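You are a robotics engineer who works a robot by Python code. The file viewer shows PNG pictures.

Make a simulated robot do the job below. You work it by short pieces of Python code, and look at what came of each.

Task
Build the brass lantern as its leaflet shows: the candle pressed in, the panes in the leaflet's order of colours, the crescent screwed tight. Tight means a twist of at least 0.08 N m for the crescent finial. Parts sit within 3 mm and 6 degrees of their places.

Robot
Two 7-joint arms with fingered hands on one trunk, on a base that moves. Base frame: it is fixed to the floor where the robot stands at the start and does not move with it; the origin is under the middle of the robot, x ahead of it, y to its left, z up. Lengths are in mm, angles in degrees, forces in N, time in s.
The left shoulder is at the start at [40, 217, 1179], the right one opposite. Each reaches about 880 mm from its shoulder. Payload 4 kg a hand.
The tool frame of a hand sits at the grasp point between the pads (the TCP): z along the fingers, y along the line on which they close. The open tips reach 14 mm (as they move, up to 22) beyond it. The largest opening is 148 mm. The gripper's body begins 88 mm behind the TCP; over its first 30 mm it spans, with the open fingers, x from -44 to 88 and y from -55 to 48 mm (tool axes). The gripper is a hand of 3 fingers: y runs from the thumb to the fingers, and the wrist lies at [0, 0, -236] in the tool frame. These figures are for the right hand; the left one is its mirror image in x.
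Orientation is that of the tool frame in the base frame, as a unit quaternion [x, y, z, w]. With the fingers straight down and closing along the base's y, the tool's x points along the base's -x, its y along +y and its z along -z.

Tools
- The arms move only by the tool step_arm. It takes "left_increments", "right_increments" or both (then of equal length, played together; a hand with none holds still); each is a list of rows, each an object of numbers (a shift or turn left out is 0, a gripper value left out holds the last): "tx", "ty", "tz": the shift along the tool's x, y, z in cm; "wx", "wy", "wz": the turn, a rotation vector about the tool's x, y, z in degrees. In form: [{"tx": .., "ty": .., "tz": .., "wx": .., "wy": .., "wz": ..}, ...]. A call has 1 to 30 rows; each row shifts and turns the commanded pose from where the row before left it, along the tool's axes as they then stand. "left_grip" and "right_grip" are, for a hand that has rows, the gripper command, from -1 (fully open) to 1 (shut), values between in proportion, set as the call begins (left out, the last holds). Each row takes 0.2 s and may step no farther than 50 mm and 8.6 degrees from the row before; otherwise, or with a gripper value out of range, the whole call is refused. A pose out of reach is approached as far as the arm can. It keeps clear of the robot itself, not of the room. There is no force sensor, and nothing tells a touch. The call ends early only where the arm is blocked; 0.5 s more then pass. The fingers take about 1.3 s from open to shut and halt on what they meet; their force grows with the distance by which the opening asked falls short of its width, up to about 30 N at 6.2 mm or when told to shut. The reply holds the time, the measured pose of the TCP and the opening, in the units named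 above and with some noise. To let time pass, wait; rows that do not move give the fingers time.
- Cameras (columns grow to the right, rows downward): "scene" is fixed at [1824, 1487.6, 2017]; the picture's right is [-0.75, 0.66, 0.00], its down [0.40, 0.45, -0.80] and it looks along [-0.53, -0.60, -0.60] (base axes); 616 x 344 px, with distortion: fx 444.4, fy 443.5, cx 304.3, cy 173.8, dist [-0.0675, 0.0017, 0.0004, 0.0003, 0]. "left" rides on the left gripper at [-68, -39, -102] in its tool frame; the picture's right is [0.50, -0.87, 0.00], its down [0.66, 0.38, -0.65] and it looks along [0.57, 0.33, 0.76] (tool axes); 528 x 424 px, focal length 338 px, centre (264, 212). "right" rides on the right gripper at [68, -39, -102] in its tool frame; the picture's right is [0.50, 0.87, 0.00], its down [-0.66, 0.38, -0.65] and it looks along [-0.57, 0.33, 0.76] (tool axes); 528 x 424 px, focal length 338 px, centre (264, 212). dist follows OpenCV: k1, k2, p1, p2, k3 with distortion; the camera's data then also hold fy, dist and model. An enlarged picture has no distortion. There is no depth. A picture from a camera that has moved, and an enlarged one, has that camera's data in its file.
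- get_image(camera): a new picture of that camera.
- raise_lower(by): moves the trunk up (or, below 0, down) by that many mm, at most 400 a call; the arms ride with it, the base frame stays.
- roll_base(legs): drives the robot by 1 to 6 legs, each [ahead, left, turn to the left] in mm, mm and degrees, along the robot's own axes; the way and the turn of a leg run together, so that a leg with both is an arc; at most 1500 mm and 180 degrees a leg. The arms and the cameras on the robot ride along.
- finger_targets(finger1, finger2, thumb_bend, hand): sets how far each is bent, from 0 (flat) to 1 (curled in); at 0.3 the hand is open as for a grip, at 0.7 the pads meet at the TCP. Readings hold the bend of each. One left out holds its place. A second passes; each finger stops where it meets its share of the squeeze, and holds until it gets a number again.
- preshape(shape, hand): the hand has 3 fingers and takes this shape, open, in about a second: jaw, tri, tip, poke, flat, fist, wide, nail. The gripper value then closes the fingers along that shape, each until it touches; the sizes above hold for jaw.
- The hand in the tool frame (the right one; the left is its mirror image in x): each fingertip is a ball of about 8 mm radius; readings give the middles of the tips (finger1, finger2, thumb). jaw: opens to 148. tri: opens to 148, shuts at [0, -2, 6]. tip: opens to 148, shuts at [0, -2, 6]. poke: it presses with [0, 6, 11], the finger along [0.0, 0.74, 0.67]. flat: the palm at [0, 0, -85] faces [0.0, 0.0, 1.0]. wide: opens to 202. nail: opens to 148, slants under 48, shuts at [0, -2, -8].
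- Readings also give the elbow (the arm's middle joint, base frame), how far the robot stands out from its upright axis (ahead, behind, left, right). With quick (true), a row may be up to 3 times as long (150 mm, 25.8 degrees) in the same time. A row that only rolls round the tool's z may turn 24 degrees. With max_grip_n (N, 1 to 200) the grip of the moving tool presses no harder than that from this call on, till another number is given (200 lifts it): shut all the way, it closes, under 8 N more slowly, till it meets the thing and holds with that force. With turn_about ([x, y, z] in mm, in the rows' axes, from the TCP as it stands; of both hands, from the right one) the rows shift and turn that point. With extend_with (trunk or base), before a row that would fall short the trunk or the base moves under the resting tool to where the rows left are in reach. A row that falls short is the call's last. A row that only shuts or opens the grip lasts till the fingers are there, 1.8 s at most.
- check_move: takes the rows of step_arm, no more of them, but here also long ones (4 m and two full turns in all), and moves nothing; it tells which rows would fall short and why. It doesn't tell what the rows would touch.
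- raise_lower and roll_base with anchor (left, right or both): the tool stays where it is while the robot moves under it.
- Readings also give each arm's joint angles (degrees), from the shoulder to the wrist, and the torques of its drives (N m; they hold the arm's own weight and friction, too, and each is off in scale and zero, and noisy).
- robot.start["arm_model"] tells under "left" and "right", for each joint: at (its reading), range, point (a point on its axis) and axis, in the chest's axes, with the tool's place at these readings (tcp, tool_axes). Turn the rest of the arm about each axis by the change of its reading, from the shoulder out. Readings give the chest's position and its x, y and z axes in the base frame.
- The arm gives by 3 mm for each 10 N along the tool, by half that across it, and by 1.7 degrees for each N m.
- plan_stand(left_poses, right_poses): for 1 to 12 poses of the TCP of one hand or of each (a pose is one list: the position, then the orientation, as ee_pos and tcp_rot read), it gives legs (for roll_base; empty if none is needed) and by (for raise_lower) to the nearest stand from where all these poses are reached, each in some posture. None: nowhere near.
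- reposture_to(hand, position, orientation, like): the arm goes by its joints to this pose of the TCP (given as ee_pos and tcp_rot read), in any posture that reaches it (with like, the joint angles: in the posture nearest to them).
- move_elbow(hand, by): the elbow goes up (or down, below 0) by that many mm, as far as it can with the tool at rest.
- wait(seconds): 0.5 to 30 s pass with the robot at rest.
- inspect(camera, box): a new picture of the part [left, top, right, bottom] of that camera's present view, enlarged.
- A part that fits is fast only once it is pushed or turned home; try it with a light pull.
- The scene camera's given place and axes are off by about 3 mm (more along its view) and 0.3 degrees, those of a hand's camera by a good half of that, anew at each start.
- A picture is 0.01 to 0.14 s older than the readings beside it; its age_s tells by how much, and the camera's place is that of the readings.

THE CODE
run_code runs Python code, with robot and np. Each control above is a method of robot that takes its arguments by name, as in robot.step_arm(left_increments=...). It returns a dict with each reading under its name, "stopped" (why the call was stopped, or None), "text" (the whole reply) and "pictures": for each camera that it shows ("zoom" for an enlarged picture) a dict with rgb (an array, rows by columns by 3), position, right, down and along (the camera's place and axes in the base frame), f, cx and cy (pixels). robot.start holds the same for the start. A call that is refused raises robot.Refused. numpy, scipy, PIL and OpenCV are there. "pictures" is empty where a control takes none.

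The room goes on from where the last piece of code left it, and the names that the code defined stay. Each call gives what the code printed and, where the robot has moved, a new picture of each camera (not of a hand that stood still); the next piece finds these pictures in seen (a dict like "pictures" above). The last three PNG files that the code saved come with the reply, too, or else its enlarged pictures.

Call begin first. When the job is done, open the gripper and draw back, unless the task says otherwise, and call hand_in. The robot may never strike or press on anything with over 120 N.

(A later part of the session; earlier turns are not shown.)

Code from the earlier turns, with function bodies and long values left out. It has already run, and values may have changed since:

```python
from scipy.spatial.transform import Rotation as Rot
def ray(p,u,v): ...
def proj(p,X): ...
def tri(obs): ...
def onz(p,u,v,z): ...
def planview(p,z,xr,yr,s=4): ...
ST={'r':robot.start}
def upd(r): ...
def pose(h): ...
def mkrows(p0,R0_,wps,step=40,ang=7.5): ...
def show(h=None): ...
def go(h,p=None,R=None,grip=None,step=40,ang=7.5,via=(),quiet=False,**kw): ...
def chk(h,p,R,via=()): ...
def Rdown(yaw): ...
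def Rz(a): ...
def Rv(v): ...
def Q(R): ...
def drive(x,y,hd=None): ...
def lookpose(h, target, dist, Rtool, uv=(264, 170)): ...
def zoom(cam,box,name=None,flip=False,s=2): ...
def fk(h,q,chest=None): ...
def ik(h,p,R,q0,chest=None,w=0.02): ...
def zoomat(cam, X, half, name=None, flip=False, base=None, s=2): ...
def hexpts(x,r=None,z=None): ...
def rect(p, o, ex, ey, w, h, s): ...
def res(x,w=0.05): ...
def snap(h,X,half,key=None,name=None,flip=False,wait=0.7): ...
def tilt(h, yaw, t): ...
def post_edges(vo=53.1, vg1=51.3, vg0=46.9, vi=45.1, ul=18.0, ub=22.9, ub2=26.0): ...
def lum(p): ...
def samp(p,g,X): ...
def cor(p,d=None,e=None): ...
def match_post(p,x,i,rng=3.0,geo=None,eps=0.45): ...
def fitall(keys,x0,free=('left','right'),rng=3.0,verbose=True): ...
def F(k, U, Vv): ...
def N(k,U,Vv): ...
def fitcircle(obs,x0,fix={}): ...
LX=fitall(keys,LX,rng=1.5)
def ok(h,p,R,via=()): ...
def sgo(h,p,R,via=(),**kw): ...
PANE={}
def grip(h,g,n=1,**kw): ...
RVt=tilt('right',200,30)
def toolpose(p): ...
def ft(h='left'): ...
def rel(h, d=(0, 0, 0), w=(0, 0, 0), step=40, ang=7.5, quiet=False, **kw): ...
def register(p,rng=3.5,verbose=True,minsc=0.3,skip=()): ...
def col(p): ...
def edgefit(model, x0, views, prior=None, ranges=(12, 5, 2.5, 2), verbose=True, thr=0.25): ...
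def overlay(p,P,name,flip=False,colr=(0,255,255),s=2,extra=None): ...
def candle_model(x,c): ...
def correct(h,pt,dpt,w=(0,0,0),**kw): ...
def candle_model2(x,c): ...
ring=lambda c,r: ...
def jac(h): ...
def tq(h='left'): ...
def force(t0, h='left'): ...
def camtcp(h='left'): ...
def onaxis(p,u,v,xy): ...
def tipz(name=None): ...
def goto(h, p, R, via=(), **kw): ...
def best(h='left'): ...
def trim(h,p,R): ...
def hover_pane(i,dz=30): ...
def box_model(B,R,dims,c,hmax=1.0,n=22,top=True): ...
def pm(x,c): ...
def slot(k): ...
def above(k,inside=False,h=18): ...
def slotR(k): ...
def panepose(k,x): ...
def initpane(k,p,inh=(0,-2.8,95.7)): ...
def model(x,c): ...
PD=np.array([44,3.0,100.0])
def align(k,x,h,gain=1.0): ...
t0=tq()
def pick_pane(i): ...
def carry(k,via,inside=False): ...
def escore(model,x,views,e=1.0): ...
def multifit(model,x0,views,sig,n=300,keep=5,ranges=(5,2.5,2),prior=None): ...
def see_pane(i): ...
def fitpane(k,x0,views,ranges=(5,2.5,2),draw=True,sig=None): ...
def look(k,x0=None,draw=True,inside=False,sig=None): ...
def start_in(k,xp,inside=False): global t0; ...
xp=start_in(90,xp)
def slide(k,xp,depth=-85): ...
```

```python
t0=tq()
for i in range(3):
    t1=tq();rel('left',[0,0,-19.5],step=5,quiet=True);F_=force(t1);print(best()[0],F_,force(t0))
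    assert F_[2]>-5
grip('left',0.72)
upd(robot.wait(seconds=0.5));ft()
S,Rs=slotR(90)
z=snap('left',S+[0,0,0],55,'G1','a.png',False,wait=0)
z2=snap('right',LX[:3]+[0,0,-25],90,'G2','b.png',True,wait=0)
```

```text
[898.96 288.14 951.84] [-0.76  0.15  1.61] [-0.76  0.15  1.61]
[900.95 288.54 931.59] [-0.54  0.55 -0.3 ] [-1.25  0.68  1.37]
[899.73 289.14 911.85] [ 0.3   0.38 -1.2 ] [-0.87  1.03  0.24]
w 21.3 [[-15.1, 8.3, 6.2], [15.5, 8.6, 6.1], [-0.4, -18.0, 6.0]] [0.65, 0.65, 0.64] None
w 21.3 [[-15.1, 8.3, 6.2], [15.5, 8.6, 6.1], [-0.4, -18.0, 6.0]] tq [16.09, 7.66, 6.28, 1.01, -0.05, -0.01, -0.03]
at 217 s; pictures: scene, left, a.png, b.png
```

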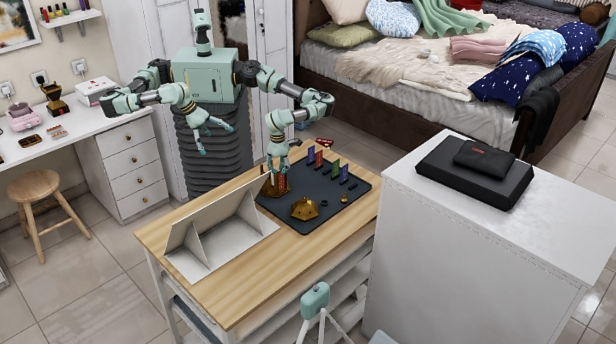

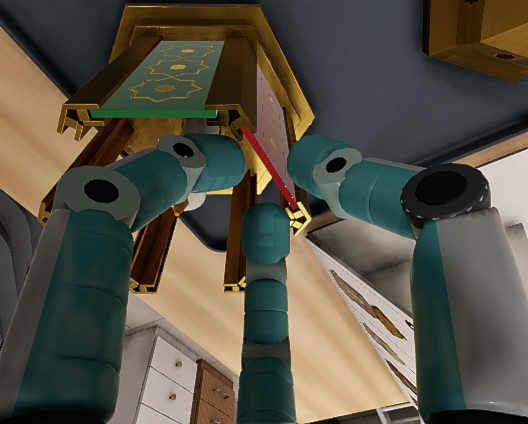

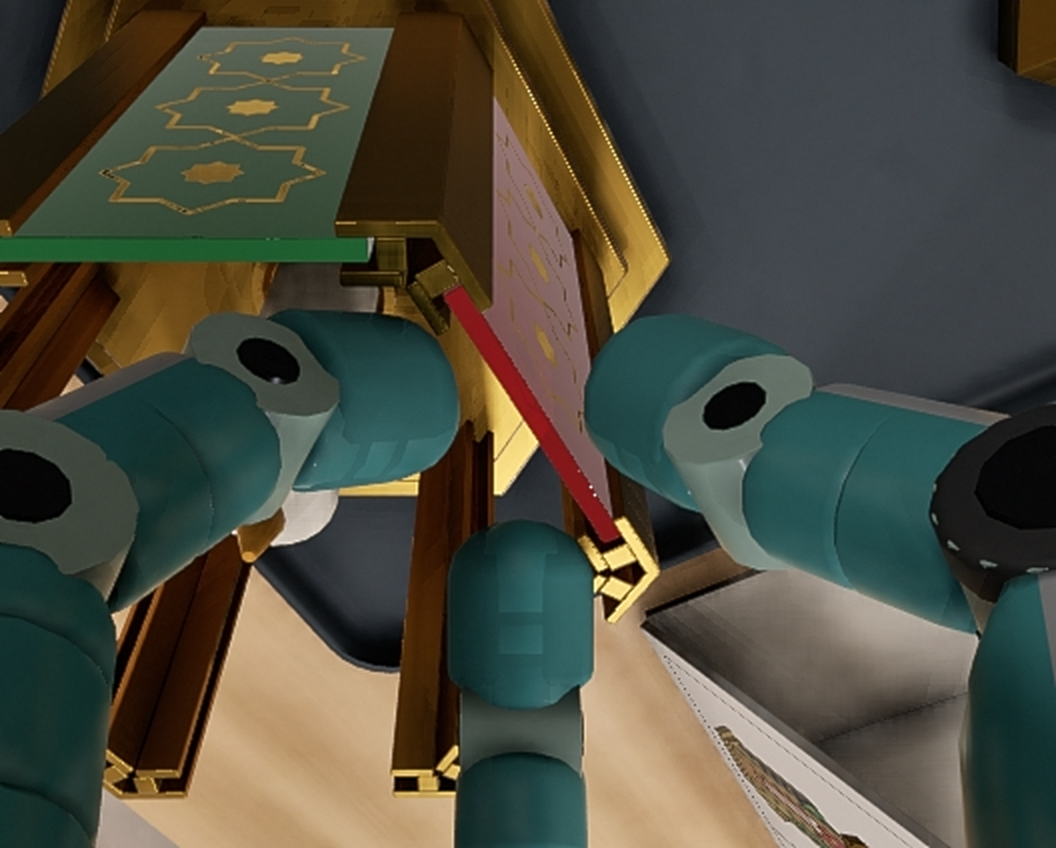

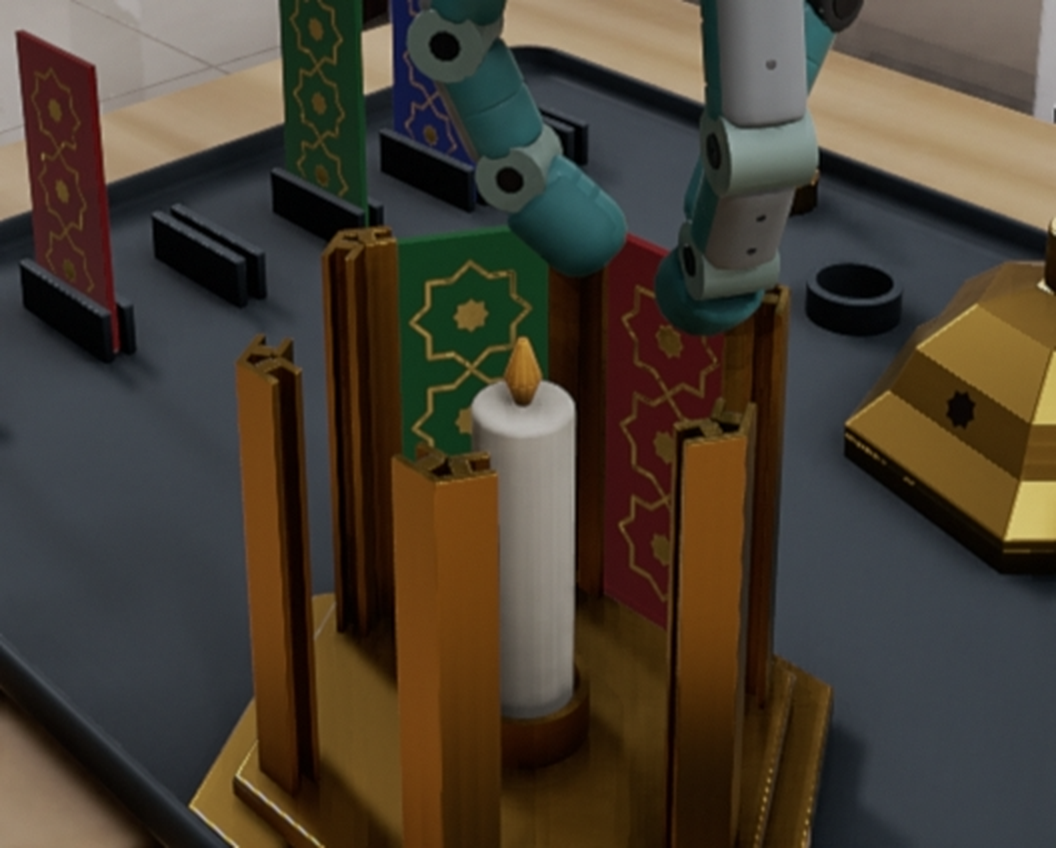

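```python
def pick_pane(i):
    pp,Rp=hover_pane(i)
    t,Rt_,x=see_pane(i)
    assert abs(t[0])<3 and abs(t[1]+3)<3 and abs(t[2]-27.5)<3 and abs(x[2]-3.9)<1.2
    rel('left',Rt_@np.array([t[0],t[1]+3.0,t[2]+2.0]),step=8,quiet=True)
    grip('left',0.74)
    grip('left',1.0,max_grip_n=15)
    z=snap('left',PANE[i][0]-[0,0,15],55,'G1','a.png',False);ft()
    return 0.6<ST['r']['left_width']<6
def slide(k,xp,depth=-84):
    S,Rs=slotR(k);h=xp[2]
    rel('left',Rs@np.array([-xp[0]*0.8,-xp[1]*0.8,-12]),step=4,quiet=True);h-=12
    F_=force(t0);print(h,F_)
    if F_[2]<-5:return False
    n=3;d=(depth-h)/n
    for i in range(n):
        t1=tq();rel('left',[0,0,d],step=5,quiet=True);h+=d;F_=force(t1);print(round(h,1),best()[0],F_,force(t0))
        if F_[2]<-5:return False
    grip('left',0.72)
    rel('left',[0,0,8],step=8,quiet=True)
    z=snap('left',(S+LX[:3])/2+[0,0,-10],70,'G1','a.png',False)
    z2=snap('right',LX[:3]+[0,0,-30],90,'G2','b.png',True,wait=0)
    return True
rel('left',[0,0,20],step=8,quiet=True);rel('left',[0,0,35],quiet=True)
if pick_pane(4):
    carry(30,[([780,350,1026],Rdown(245))])
    xp=look(30)
```

```text
trim [-0.27 -0.53 -2.75] [-0.05 -0.51 -0.26]
multi [0.79, 0.79, 0.79, 0.79, 0.79]
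fit [640.9  419.65   3.64] med res 0.058 n [120] of [141]
pane top in tool [ 0.13 -4.17 28.15]
w 18.8 [[-8.7, 5.8, 3.9], [9.0, 4.9, 2.8], [0.2, -12.9, 4.2]] [0.7, 0.7, 0.65] None
w 2.1 [[-7.2, 5.3, 5.4], [6.1, 5.1, 4.2], [0.4, -9.0, 6.0]] [0.7, 0.7, 0.7] None
w 2.4 [[-5.4, 5.5, 5.1], [6.1, 5.1, 4.2], [0.4, -9.0, 6.0]] tq [7.78, 14.17, 6.37, 0.12, 0.08, -0.01, -0.04]
(array([-2.14, -1.68, -3.06]), array([-0.52,  0.14, -0.  ]))
reg left [-0.63  0.02  0.1   0.    0.05  0.01] [(1, 0.53), (2, 0.55), (3, 0.68)] 0.04
reg right [ 0.19 -0.41  0.1  -0.03  0.09  0.03] [(0, 0.43), (1, 0.4), (3, 0.45), (4, 0.48), (5, 0.35)] 0.05
init [ 1.02 -0.53 17.84  0.    0.    0.  ]
multi [0.87, 0.87, 0.87, 0.87, 0.87, 0.87]
fit [ 0.61 -5.56 18.48 -2.96 -1.12  0.14] med res 0.058 n [116, 88] of [141, 91]
score 0.87
at 235 s; pictures: scene, left, c.png, a.png, b.png
```

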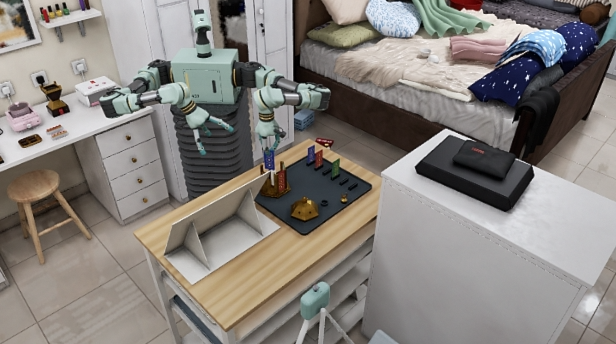

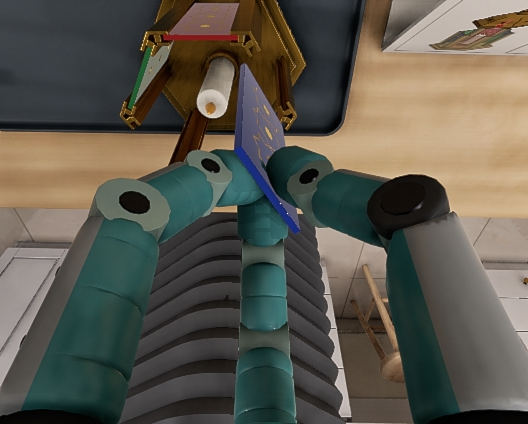

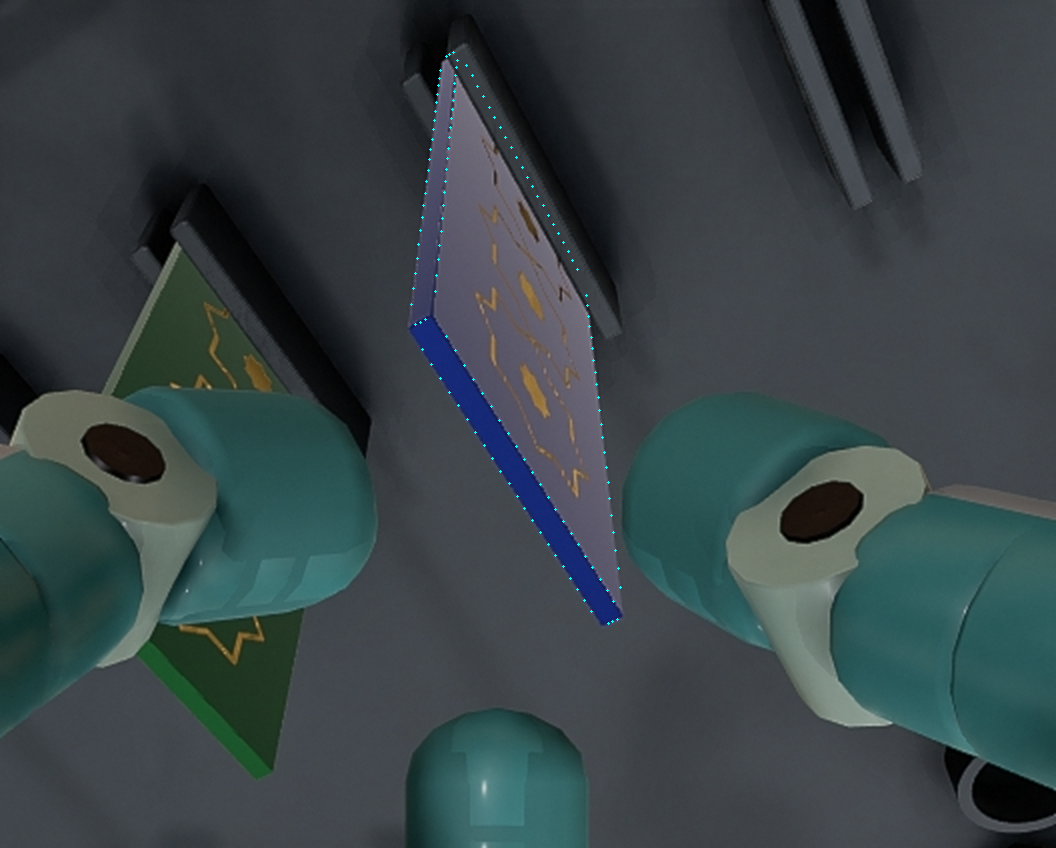

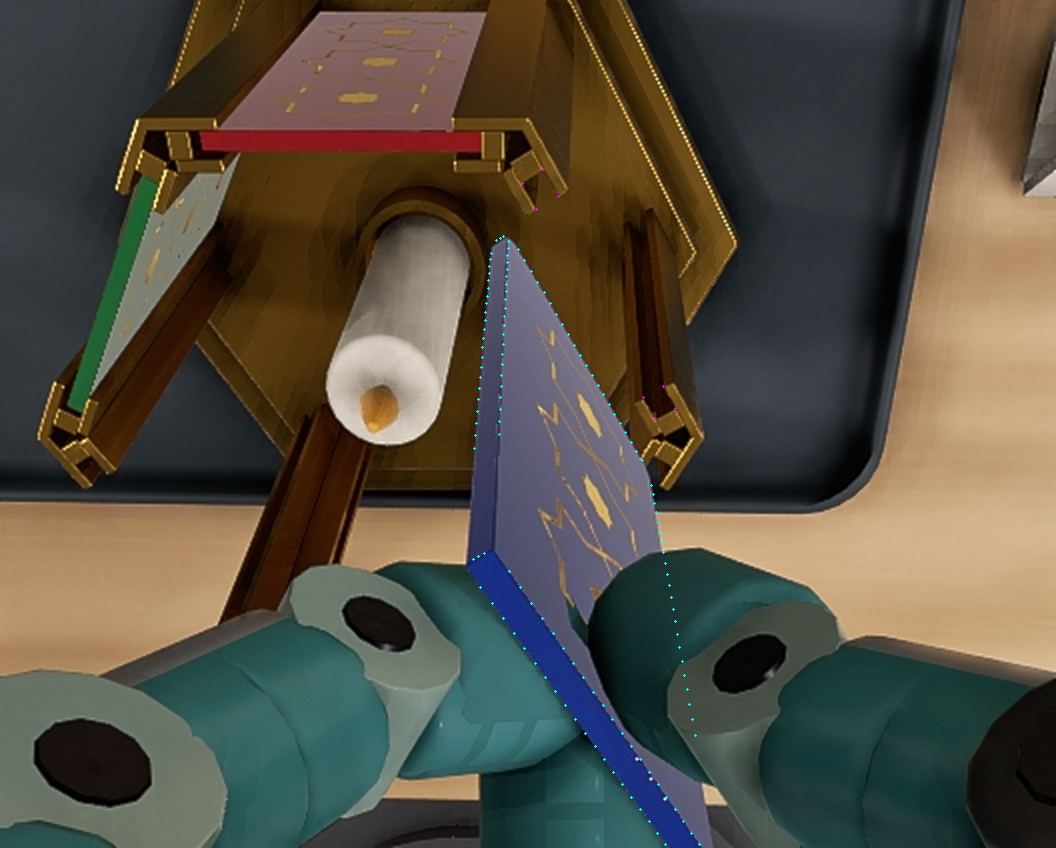

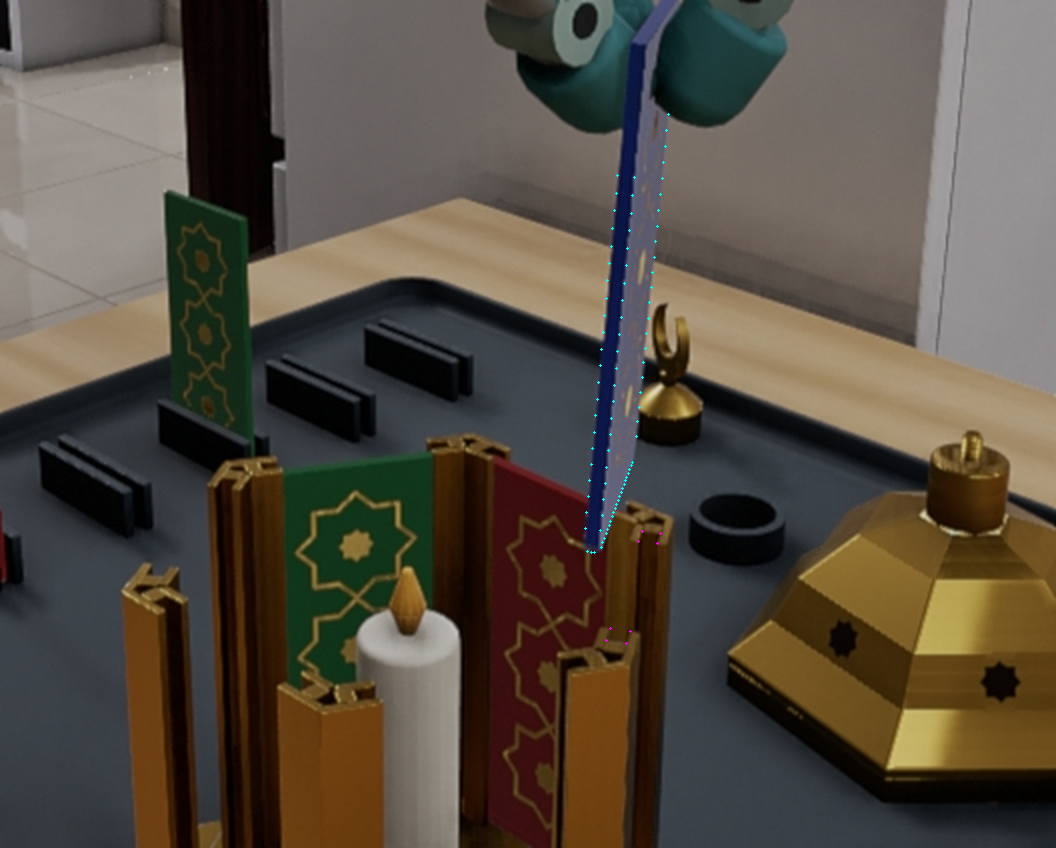

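```python
xp=start_in(30,xp)
```

```text
reg left [-0.54 -0.25  1.43 -0.06  0.06 -0.02] [(2, 0.54), (3, 0.67)] 0.03
reg right [ 0.07 -0.38  0.06 -0.04  0.1   0.03] [(0, 0.42), (3, 0.45), (4, 0.5), (5, 0.31)] 0.06
multi [0.89, 0.89, 0.89, 0.89, 0.89, 0.89]
fit [ 0.8  -1.42  5.15 -0.21 -0.38  0.11] med res 0.059 n [127, 90] of [141, 91]
score 0.89
reg left [-0.48  0.3   0.35 -0.    0.04 -0.04] [(2, 0.54), (3, 0.67)] 0.02
reg right [ 0.21 -0.46  0.04 -0.01  0.08  0.04] [(0, 0.45), (3, 0.46), (4, 0.48)] 0.04
multi [0.89, 0.89, 0.89, 0.89, 0.89, 0.89]
fit [-0.23 -0.55  2.8   0.1   0.11 -0.36] med res 0.067 n [126, 90] of [141, 91]
score 0.89
reg left [ 0.64 -0.78 -1.05 -0.   -0.06  0.  ] [(2, 0.55), (3, 0.69)] 0.03
reg right [ 0.11 -0.43  0.02 -0.03  0.1   0.02] [(0, 0.43), (3, 0.46), (4, 0.49), (5, 0.31)] 0.04
multi [0.9, 0.9, 0.9, 0.9, 0.9, 0.9]
fit [ 0.33  1.07  2.96  0.09 -0.08  0.19] med res 0.084 n [126, 90] of [141, 91]
score 0.9
reg left [-0.82 -0.68  0.24 -0.05  0.05 -0.12] [(2, 0.54), (3, 0.7)] 0.05
reg right [ 0.17 -0.52  0.02 -0.02  0.1   0.02] [(0, 0.44), (3, 0.45), (4, 0.47)] 0.04
multi [0.9, 0.9, 0.9, 0.9, 0.9, 0.9]
fit [0.36 0.23 1.75 0.14 0.1  0.15] med res 0.08 n [128, 90] of [141, 91]
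score 0.9
reg left [-0.54  0.47 -0.3   0.03  0.02 -0.12] [(2, 0.56), (3, 0.7)] 0.04
reg right [ 0.36 -0.48  0.17 -0.02  0.08  0.05] [(0, 0.42), (3, 0.46), (4, 0.49)] 0.04
multi [0.9, 0.9, 0.9, 0.9, 0.9, 0.9]
fit [-0.01  0.21 -4.32  0.01 -0.01 -0.31] med res 0.061 n [127, 90] of [141, 91]
score 0.9
F [ 0.22 -0.22 -0.26]
at 242 s; pictures: scene, left, a.png, b.png
```

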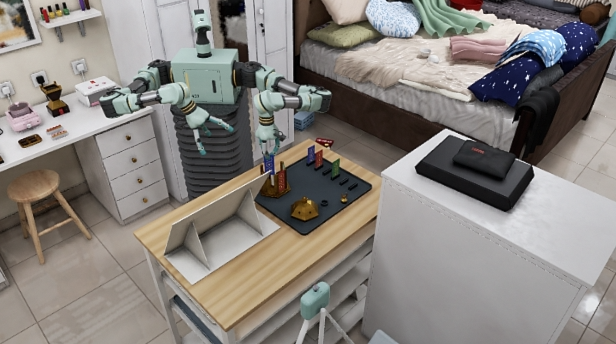

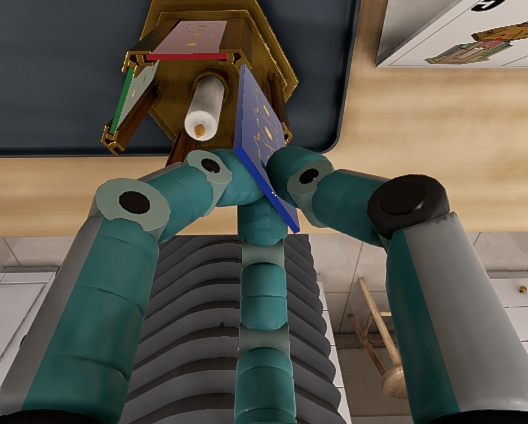

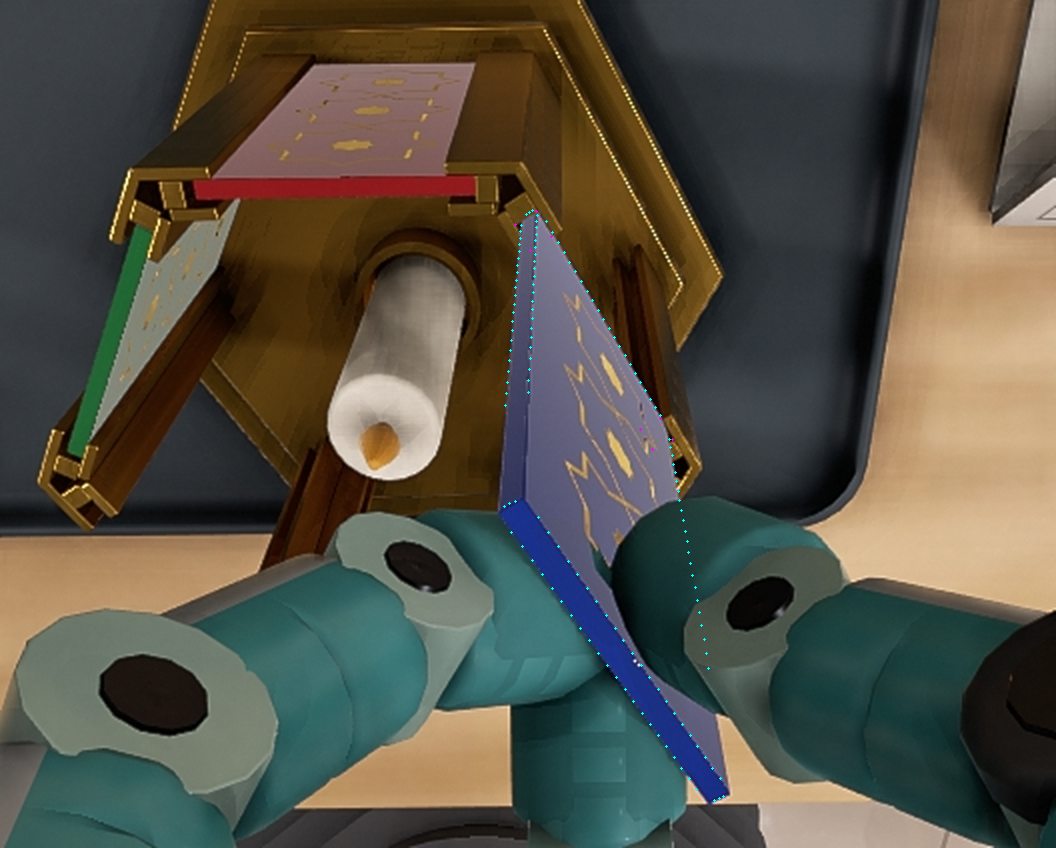

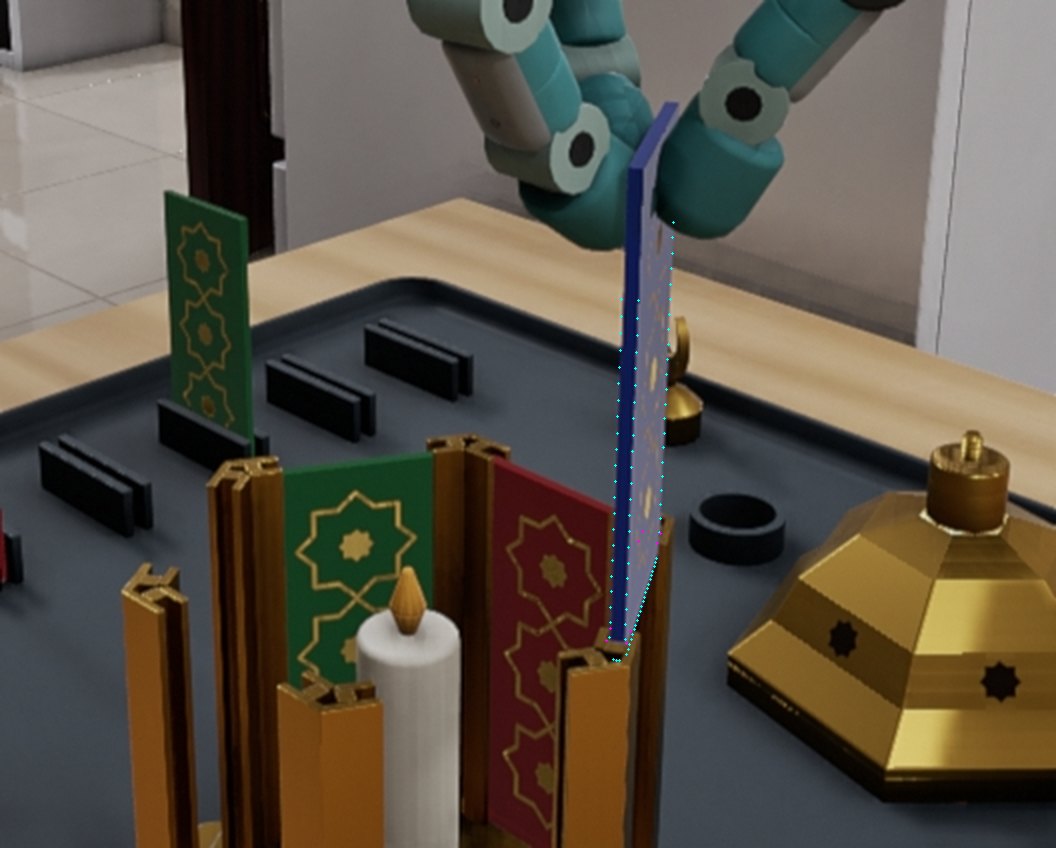

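```python
print(slide(30,xp))
```

```text
-16.317303383777435 [-0.2   0.41 -1.62]
-38.9 [940.81 268.18 960.05] [-0.43 -0.13  1.42] [-0.61  0.27 -0.19]
-61.4 [940.65 269.07 937.25] [-0.34  0.45  0.08] [-0.92  0.7   0.  ]
-84.0 [940.12 269.32 914.34] [ 0.77 -0.48 -0.66] [-0.1   0.18 -0.55]
w 21.3 [[-14.7, 9.1, 5.2], [15.6, 8.6, 5.7], [-0.2, -17.9, 5.7]] [0.65, 0.65, 0.64] None
True
at 250 s; pictures: scene, left, a.png, b.png
```

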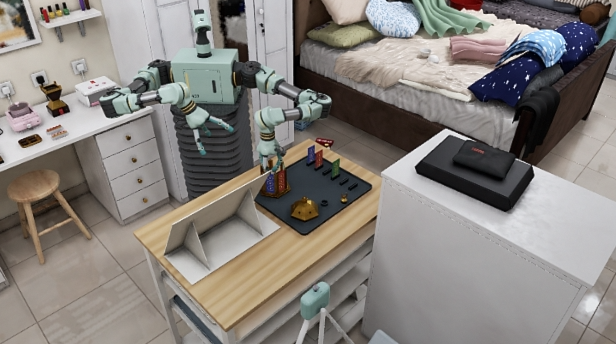

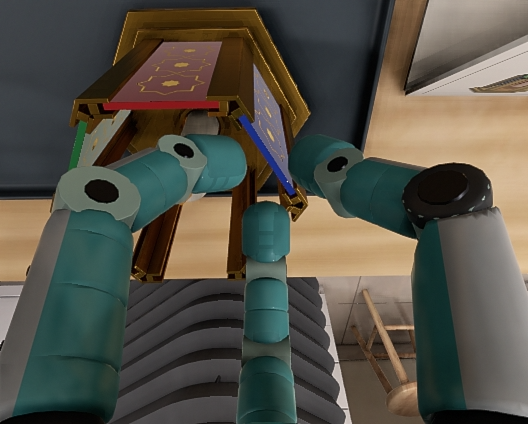

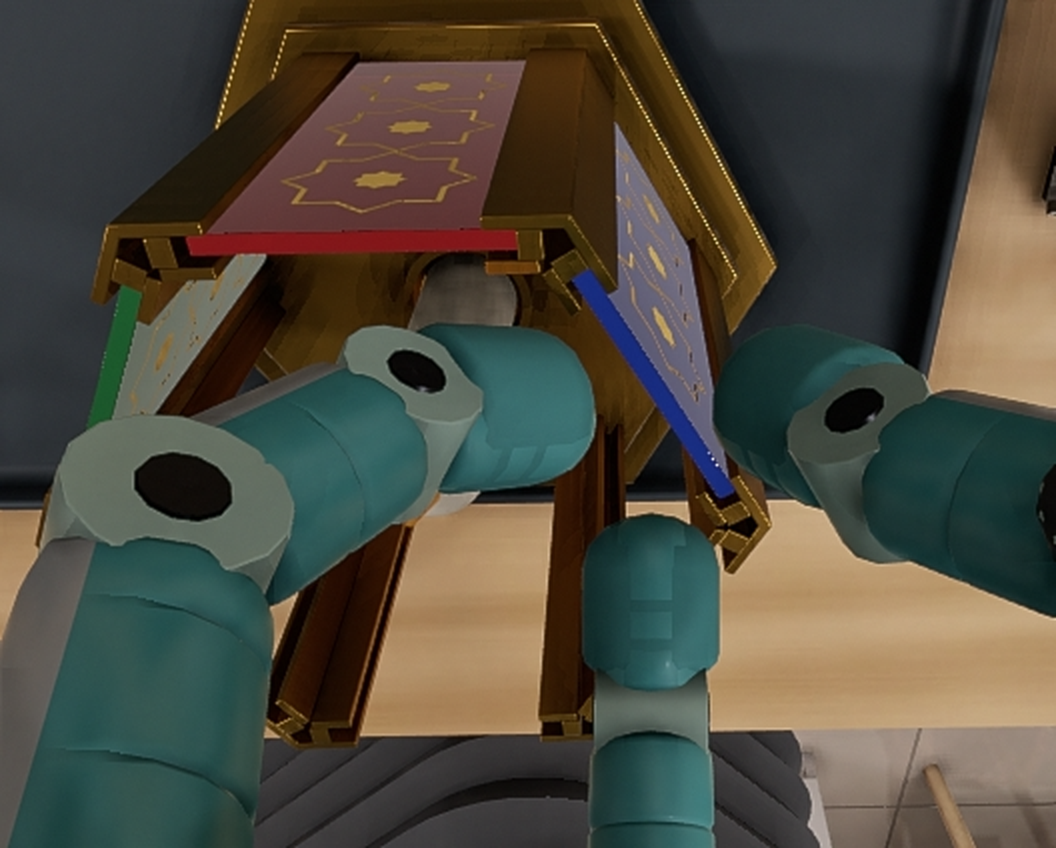

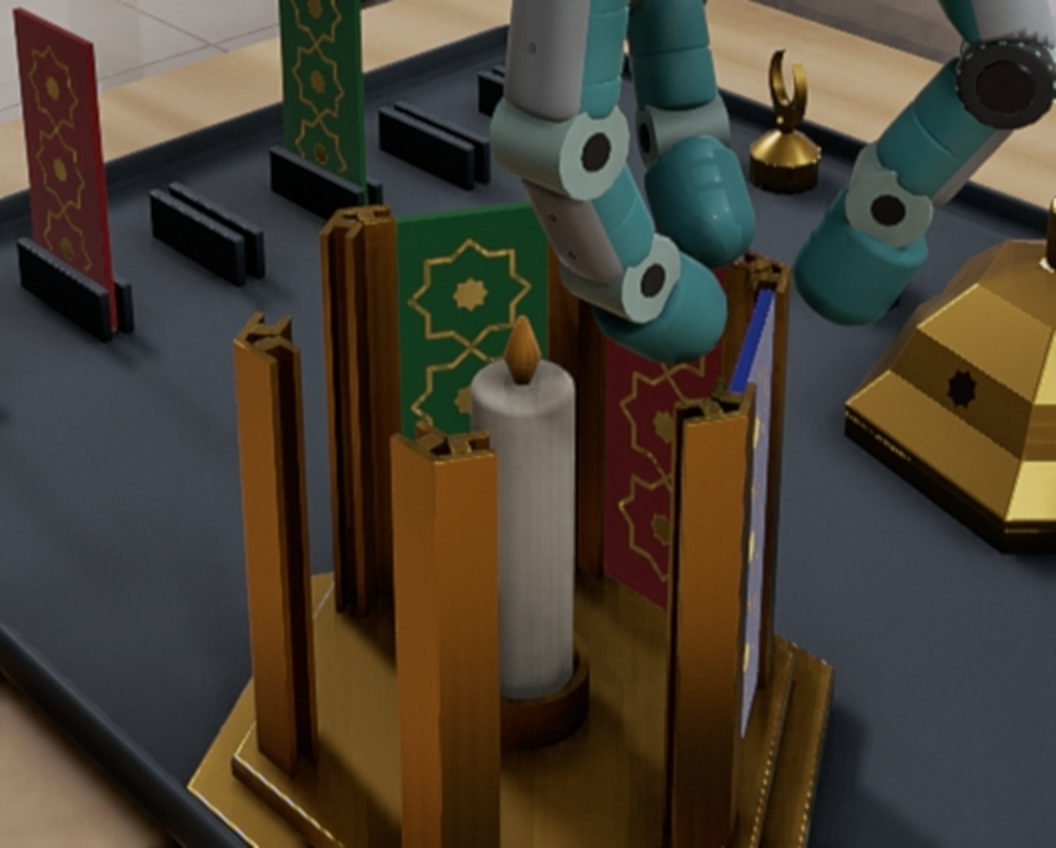

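```python
rel('left',[0,0,45],step=15,quiet=True)
RVp=lookpose('right',[902,245,900],460,RVt,(264,150));r=sgo('right',RVp,RVt)
if pick_pane(3):
    carry(330,[([790,320,1026],Rdown(215))])
    xp=look(330)
```

```text
err [-0.83 -0.95  0.27] ang [ 0.34  0.07 -0.02]
right [1115.4   64.8 1078.9] z [-0.383, 0.327, -0.864] y [-0.889, -0.385, 0.248] w 147.5 q [94.5, 21.1, -74.3, 111.2, -104.5, 88.4, 91.1] elbow [1375.6, -220.3, 1213.3]
t 252.2 base [874.3, -272.6, 44.9] chest [877.9, -264.8, 1174.7] stopped None
trim [-0.03 -0.4  -3.97] [-0.15 -0.24 -0.01]
multi [0.78, 0.78, 0.78, 0.78, 0.78]
fit [642.65 368.59   3.33] med res 0.057 n [117] of [141]
pane top in tool [-1.42 -4.33 25.42]
w 19.6 [[-15.1, 8.6, 6.3], [14.2, 7.8, 5.2], [0.0, -16.9, 6.3]] [0.65, 0.66, 0.65] None
w 3.0 [[-7.8, 5.1, 6.1], [6.7, 3.4, 6.9], [0.1, -11.6, 5.9]] [0.69, 0.7, 0.68] None
w 2.3 [[-4.5, 4.0, 4.5], [6.5, 3.8, 5.1], [0.5, -9.0, 6.1]] tq [5.62, 11.17, 6.93, 0.14, 0.03, -0.02, 0.01]
(array([ 1.8 , -2.07, -6.36]), array([-0.21, -0.22, -0.12]))
reg left [-0.59 -0.15 -0.49 -0.02  0.01 -0.12] [(0, 0.45), (1, 0.63), (2, 0.84)] 0.04
reg right [-1.03 -0.49 -0.15 -0.21 -0.01  0.08] [(0, 0.36), (1, 0.37), (3, 0.46), (4, 0.46), (5, 0.38)] 0.09
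init [-0.52  0.44 18.57  0.    0.    0.  ]
multi [0.83, 0.83, 0.83, 0.83, 0.83, 0.83]
fit [ 1.66 -1.02 18.98 -1.45 -0.86  0.25] med res 0.068 n [115, 85] of [141, 91]
score 0.83
at 269 s; pictures: scene, right, left, c.png, a.png, b.png
```

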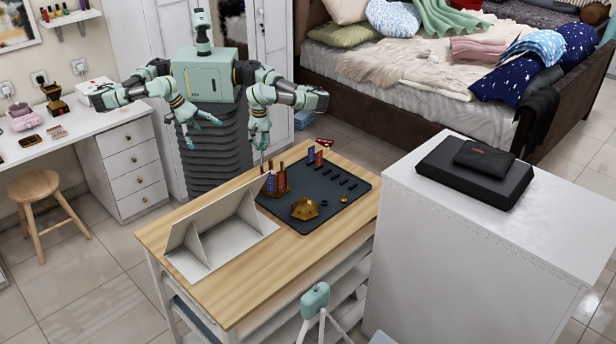

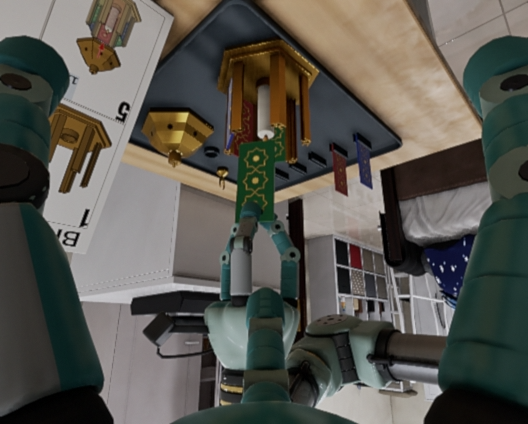

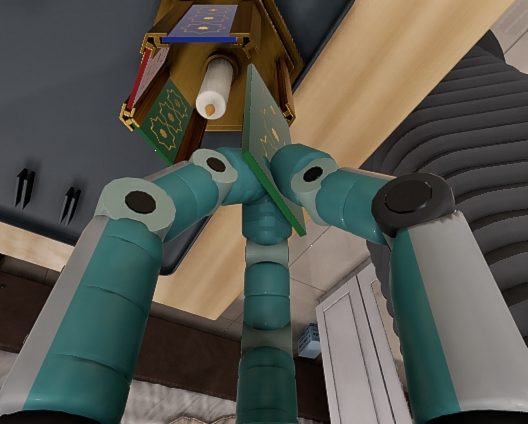

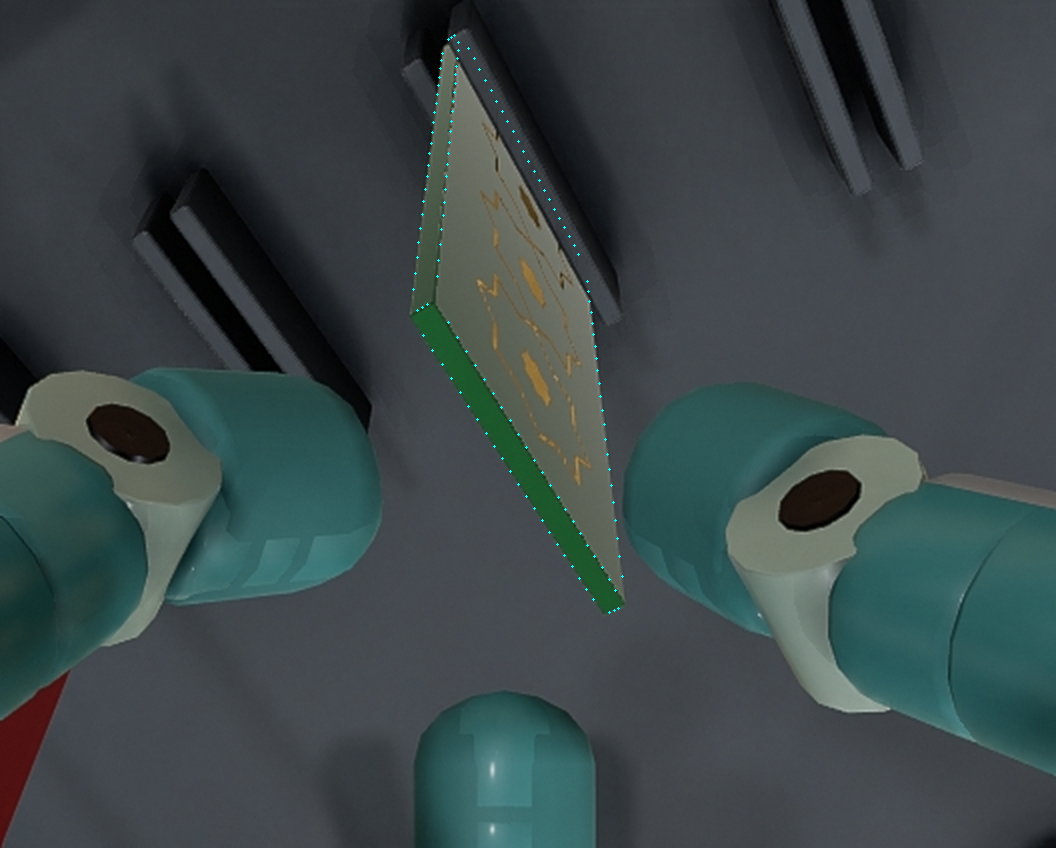

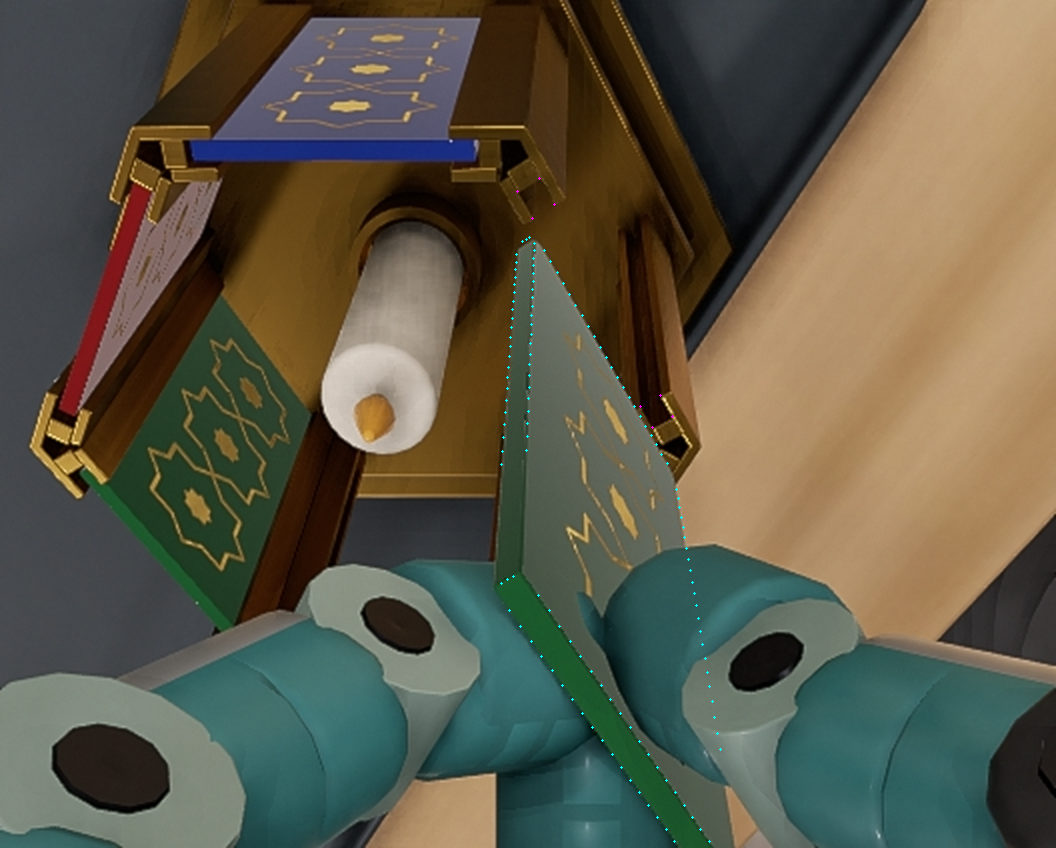

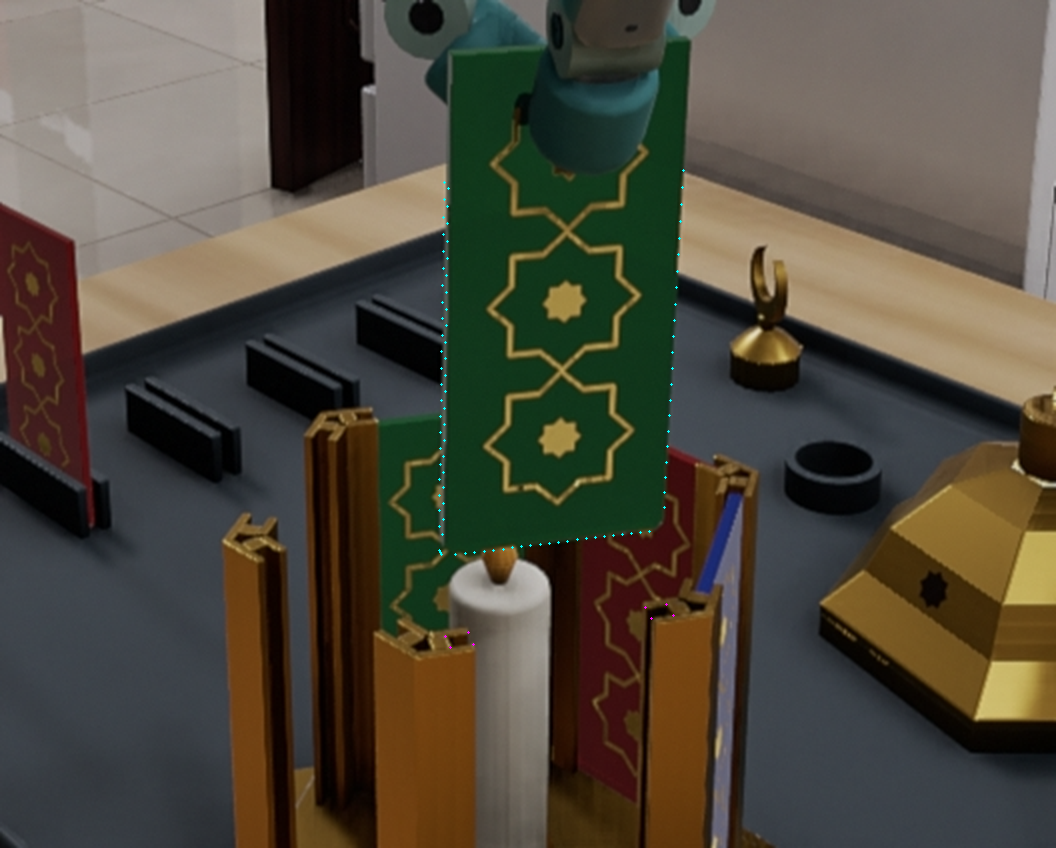

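```python
xp=start_in(330,xp)
entered=lambda xp:xp[2]<-2.8 and abs(xp[0])<1 and abs(xp[1])<0.9 and force(t0)[2]>-3
if entered(xp):print(slide(330,xp))
```

```text
reg left [-0.57 -0.    0.47 -0.    0.08 -0.15] [(0, 0.44), (1, 0.51), (2, 0.85)] 0.08
reg right [-1.02 -0.52 -0.14 -0.2  -0.01  0.08] [(0, 0.37), (3, 0.47), (4, 0.46), (5, 0.35)] 0.07
multi [0.86, 0.86, 0.86, 0.86, 0.86, 0.86]
fit [ 0.17  0.4   5.88 -0.12 -0.66  0.81] med res 0.063 n [123, 83] of [141, 91]
score 0.86
reg left [-1.13 -0.53 -0.22 -0.03  0.05 -0.1 ] [(1, 0.45), (2, 0.85)] 0.05
reg right [-1.2  -0.52 -0.11 -0.18 -0.04  0.09] [(0, 0.37), (3, 0.48), (4, 0.47), (5, 0.3)] 0.08
multi [0.86, 0.86, 0.86, 0.86, 0.86, 0.86]
fit [ 0.59 -0.56  2.78 -0.07 -0.21  0.21] med res 0.079 n [124, 79] of [141, 91]
score 0.86
reg left [-0.15 -0.98 -0.33 -0.05  0.01 -0.12] [(0, 0.43), (1, 0.48), (2, 0.85)] 0.07
reg right [-0.89 -0.44 -0.3  -0.16 -0.01  0.11] [(0, 0.33), (3, 0.44), (4, 0.43)] 0.07
multi [0.85, 0.85, 0.84, 0.84, 0.84, 0.84]
fit [-0.72 -0.99  2.26 -0.25  0.42 -0.25] med res 0.062 n [127, 78] of [141, 91]
score 0.84
reg left [-0.24 -0.13 -0.34 -0.01  0.01 -0.16] [(0, 0.43), (1, 0.48), (2, 0.86)] 0.06
reg right [-0.78 -0.38 -0.29 -0.18  0.    0.11] [(0, 0.31), (3, 0.46), (4, 0.45)] 0.09
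multi [0.84, 0.84, 0.84, 0.84, 0.84, 0.84]
fit [ 1.47  0.31  2.18  0.01 -0.31 -0.23] med res 0.066 n [124, 77] of [141, 91]
score 0.84
not converged
at 275 s; pictures: scene, left, a.png, b.png
```

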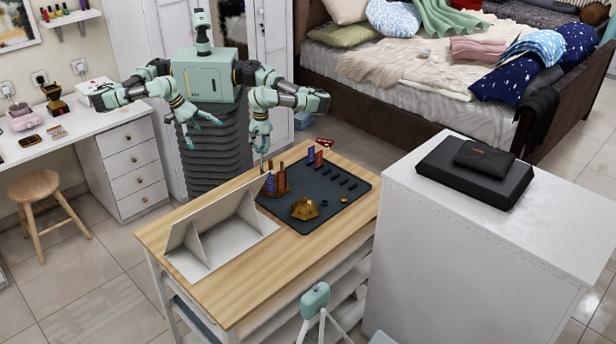

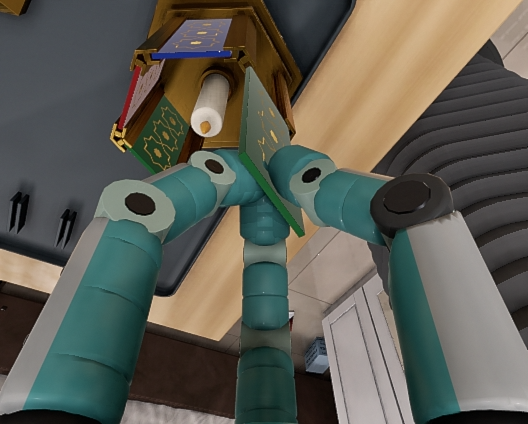

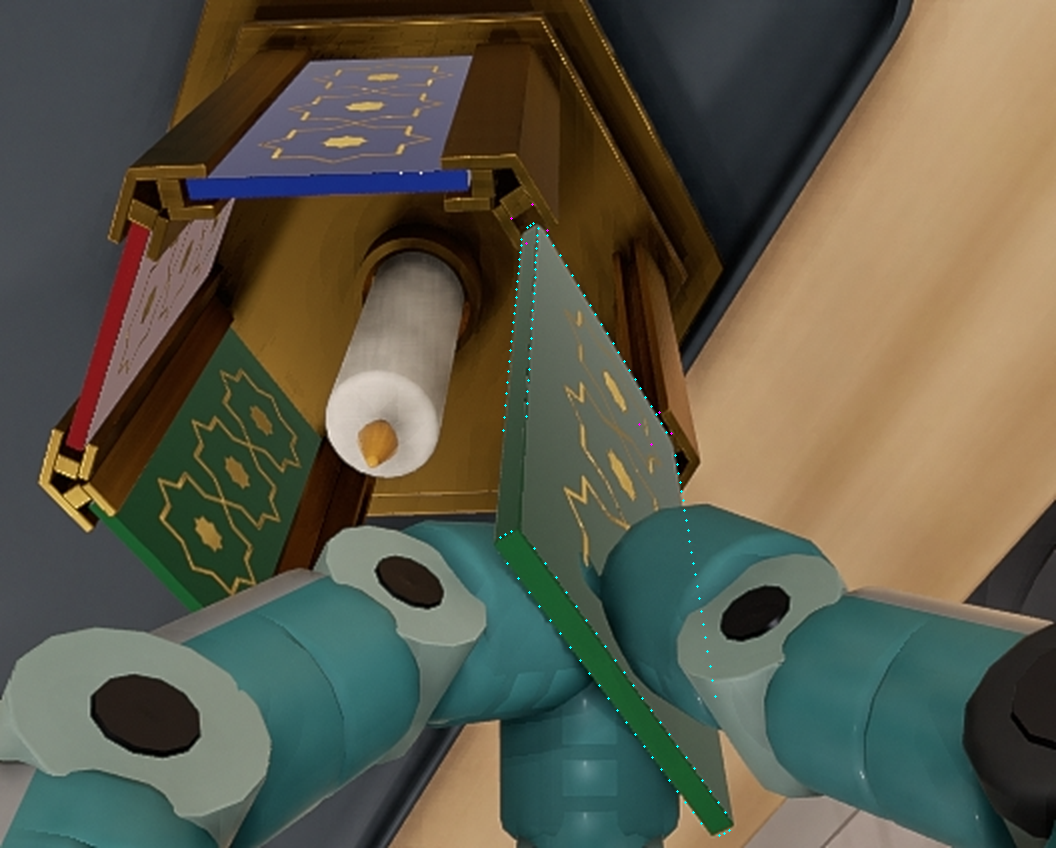

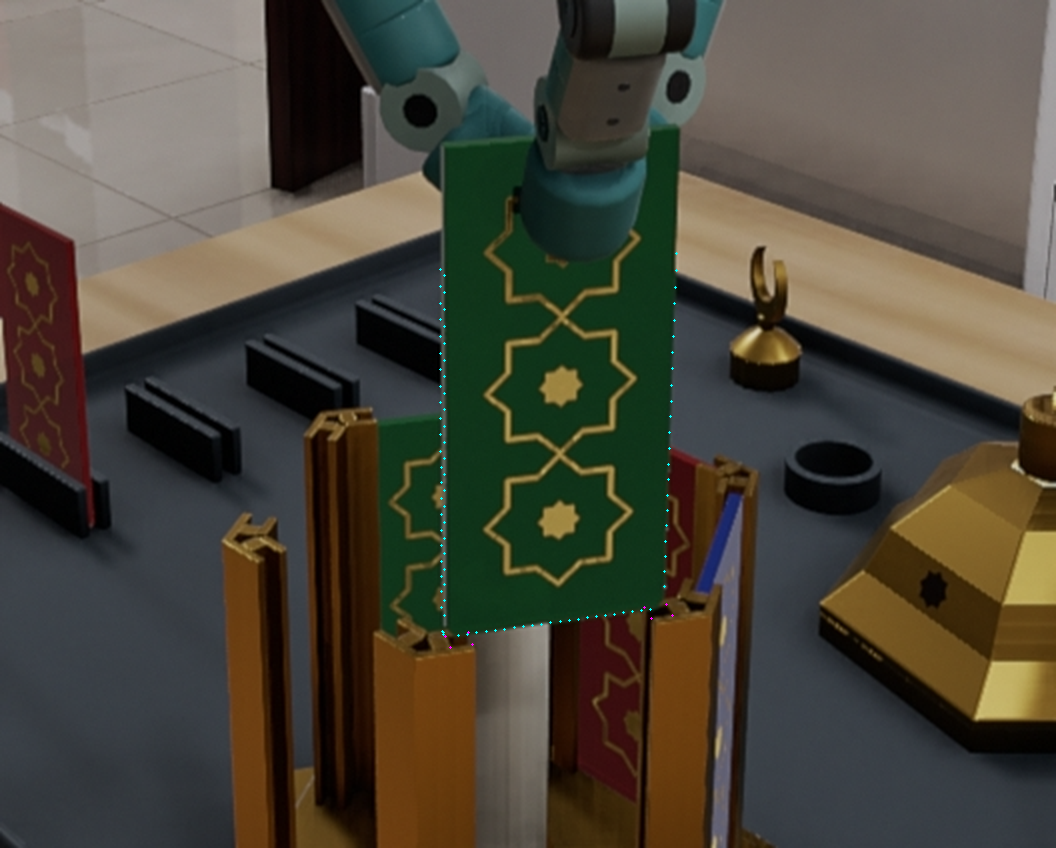

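```python
def nudge(k,x,h,g=0.65):
    S,Rs=slotR(k);B,R=panepose(k,x)
    w=np.degrees(Rot.from_matrix(Rs@R.T).as_rotvec())
    w=w*0.6 if np.abs(x[3:]).max()>0.5 else np.zeros(3)
    correct('left',B,Rs@np.array([-x[0]*g,-x[1]*g,h-x[2]]),w,quiet=True,step=3)
import io,contextlib
def qlook(*a,**kw):
    with contextlib.redirect_stdout(io.StringIO()) as f:x=look(*a,**kw)
    L=f.getvalue().split('\n');print(x,L[-2],[l for l in L if 'no posts' in l]);return x
def start_in(k,xp,inside=False,first=True):
    global t0
    if first:align(k,xp,5);xp=qlook(k,[0,0,5,0,0,0],draw=False,inside=inside,sig=0.5)
    for j in range(7):
        nudge(k,xp,2.2);xp=qlook(k,[0,0,2.2,0,0,0],draw=(j==6),inside=inside,sig=0.4)
        if abs(xp[0])<0.6 and abs(xp[1])<0.45 and abs(xp[5])<0.6:break
    else:
        print('not converged');return xp
    t0=tq();nudge(k,xp,-4)
    xp=qlook(k,[0,0,-4,0,0,0],inside=inside,sig=0.4);print('F',force(t0));return xp
xp=start_in(330,xp,first=False)
if entered(xp):print(slide(330,xp))
```

```text
[ 0.05  0.7   1.72 -0.02 -0.27 -0.25] score 0.85 []
[-0.57 -0.16  2.16  0.1  -0.22 -0.34] score 0.84 []
[ 0.17  0.07 -3.7   0.04 -0.2  -0.26] score 0.84 []
F [-0.1  -0.02 -0.79]
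-15.699550247445192 [-0.6   0.44 -1.41]
-38.5 [941.92 225.87 958.76] [ 0.49 -0.09 -0.57] [-0.08  0.34 -1.98]
-61.2 [943.81 226.6  935.63] [-0.04 -0.03  0.34] [-0.1   0.28 -1.56]
-84.0 [943.36 225.44 912.13] [ 0.03 -0.07 -0.43] [-0.05  0.18 -1.85]
w 20.4 [[-16.1, 10.1, 5.2], [15.9, 8.8, 5.7], [-0.2, -17.9, 6.3]] [0.65, 0.65, 0.65] None
True
at 287 s; pictures: scene, left, a.png, b.png
```

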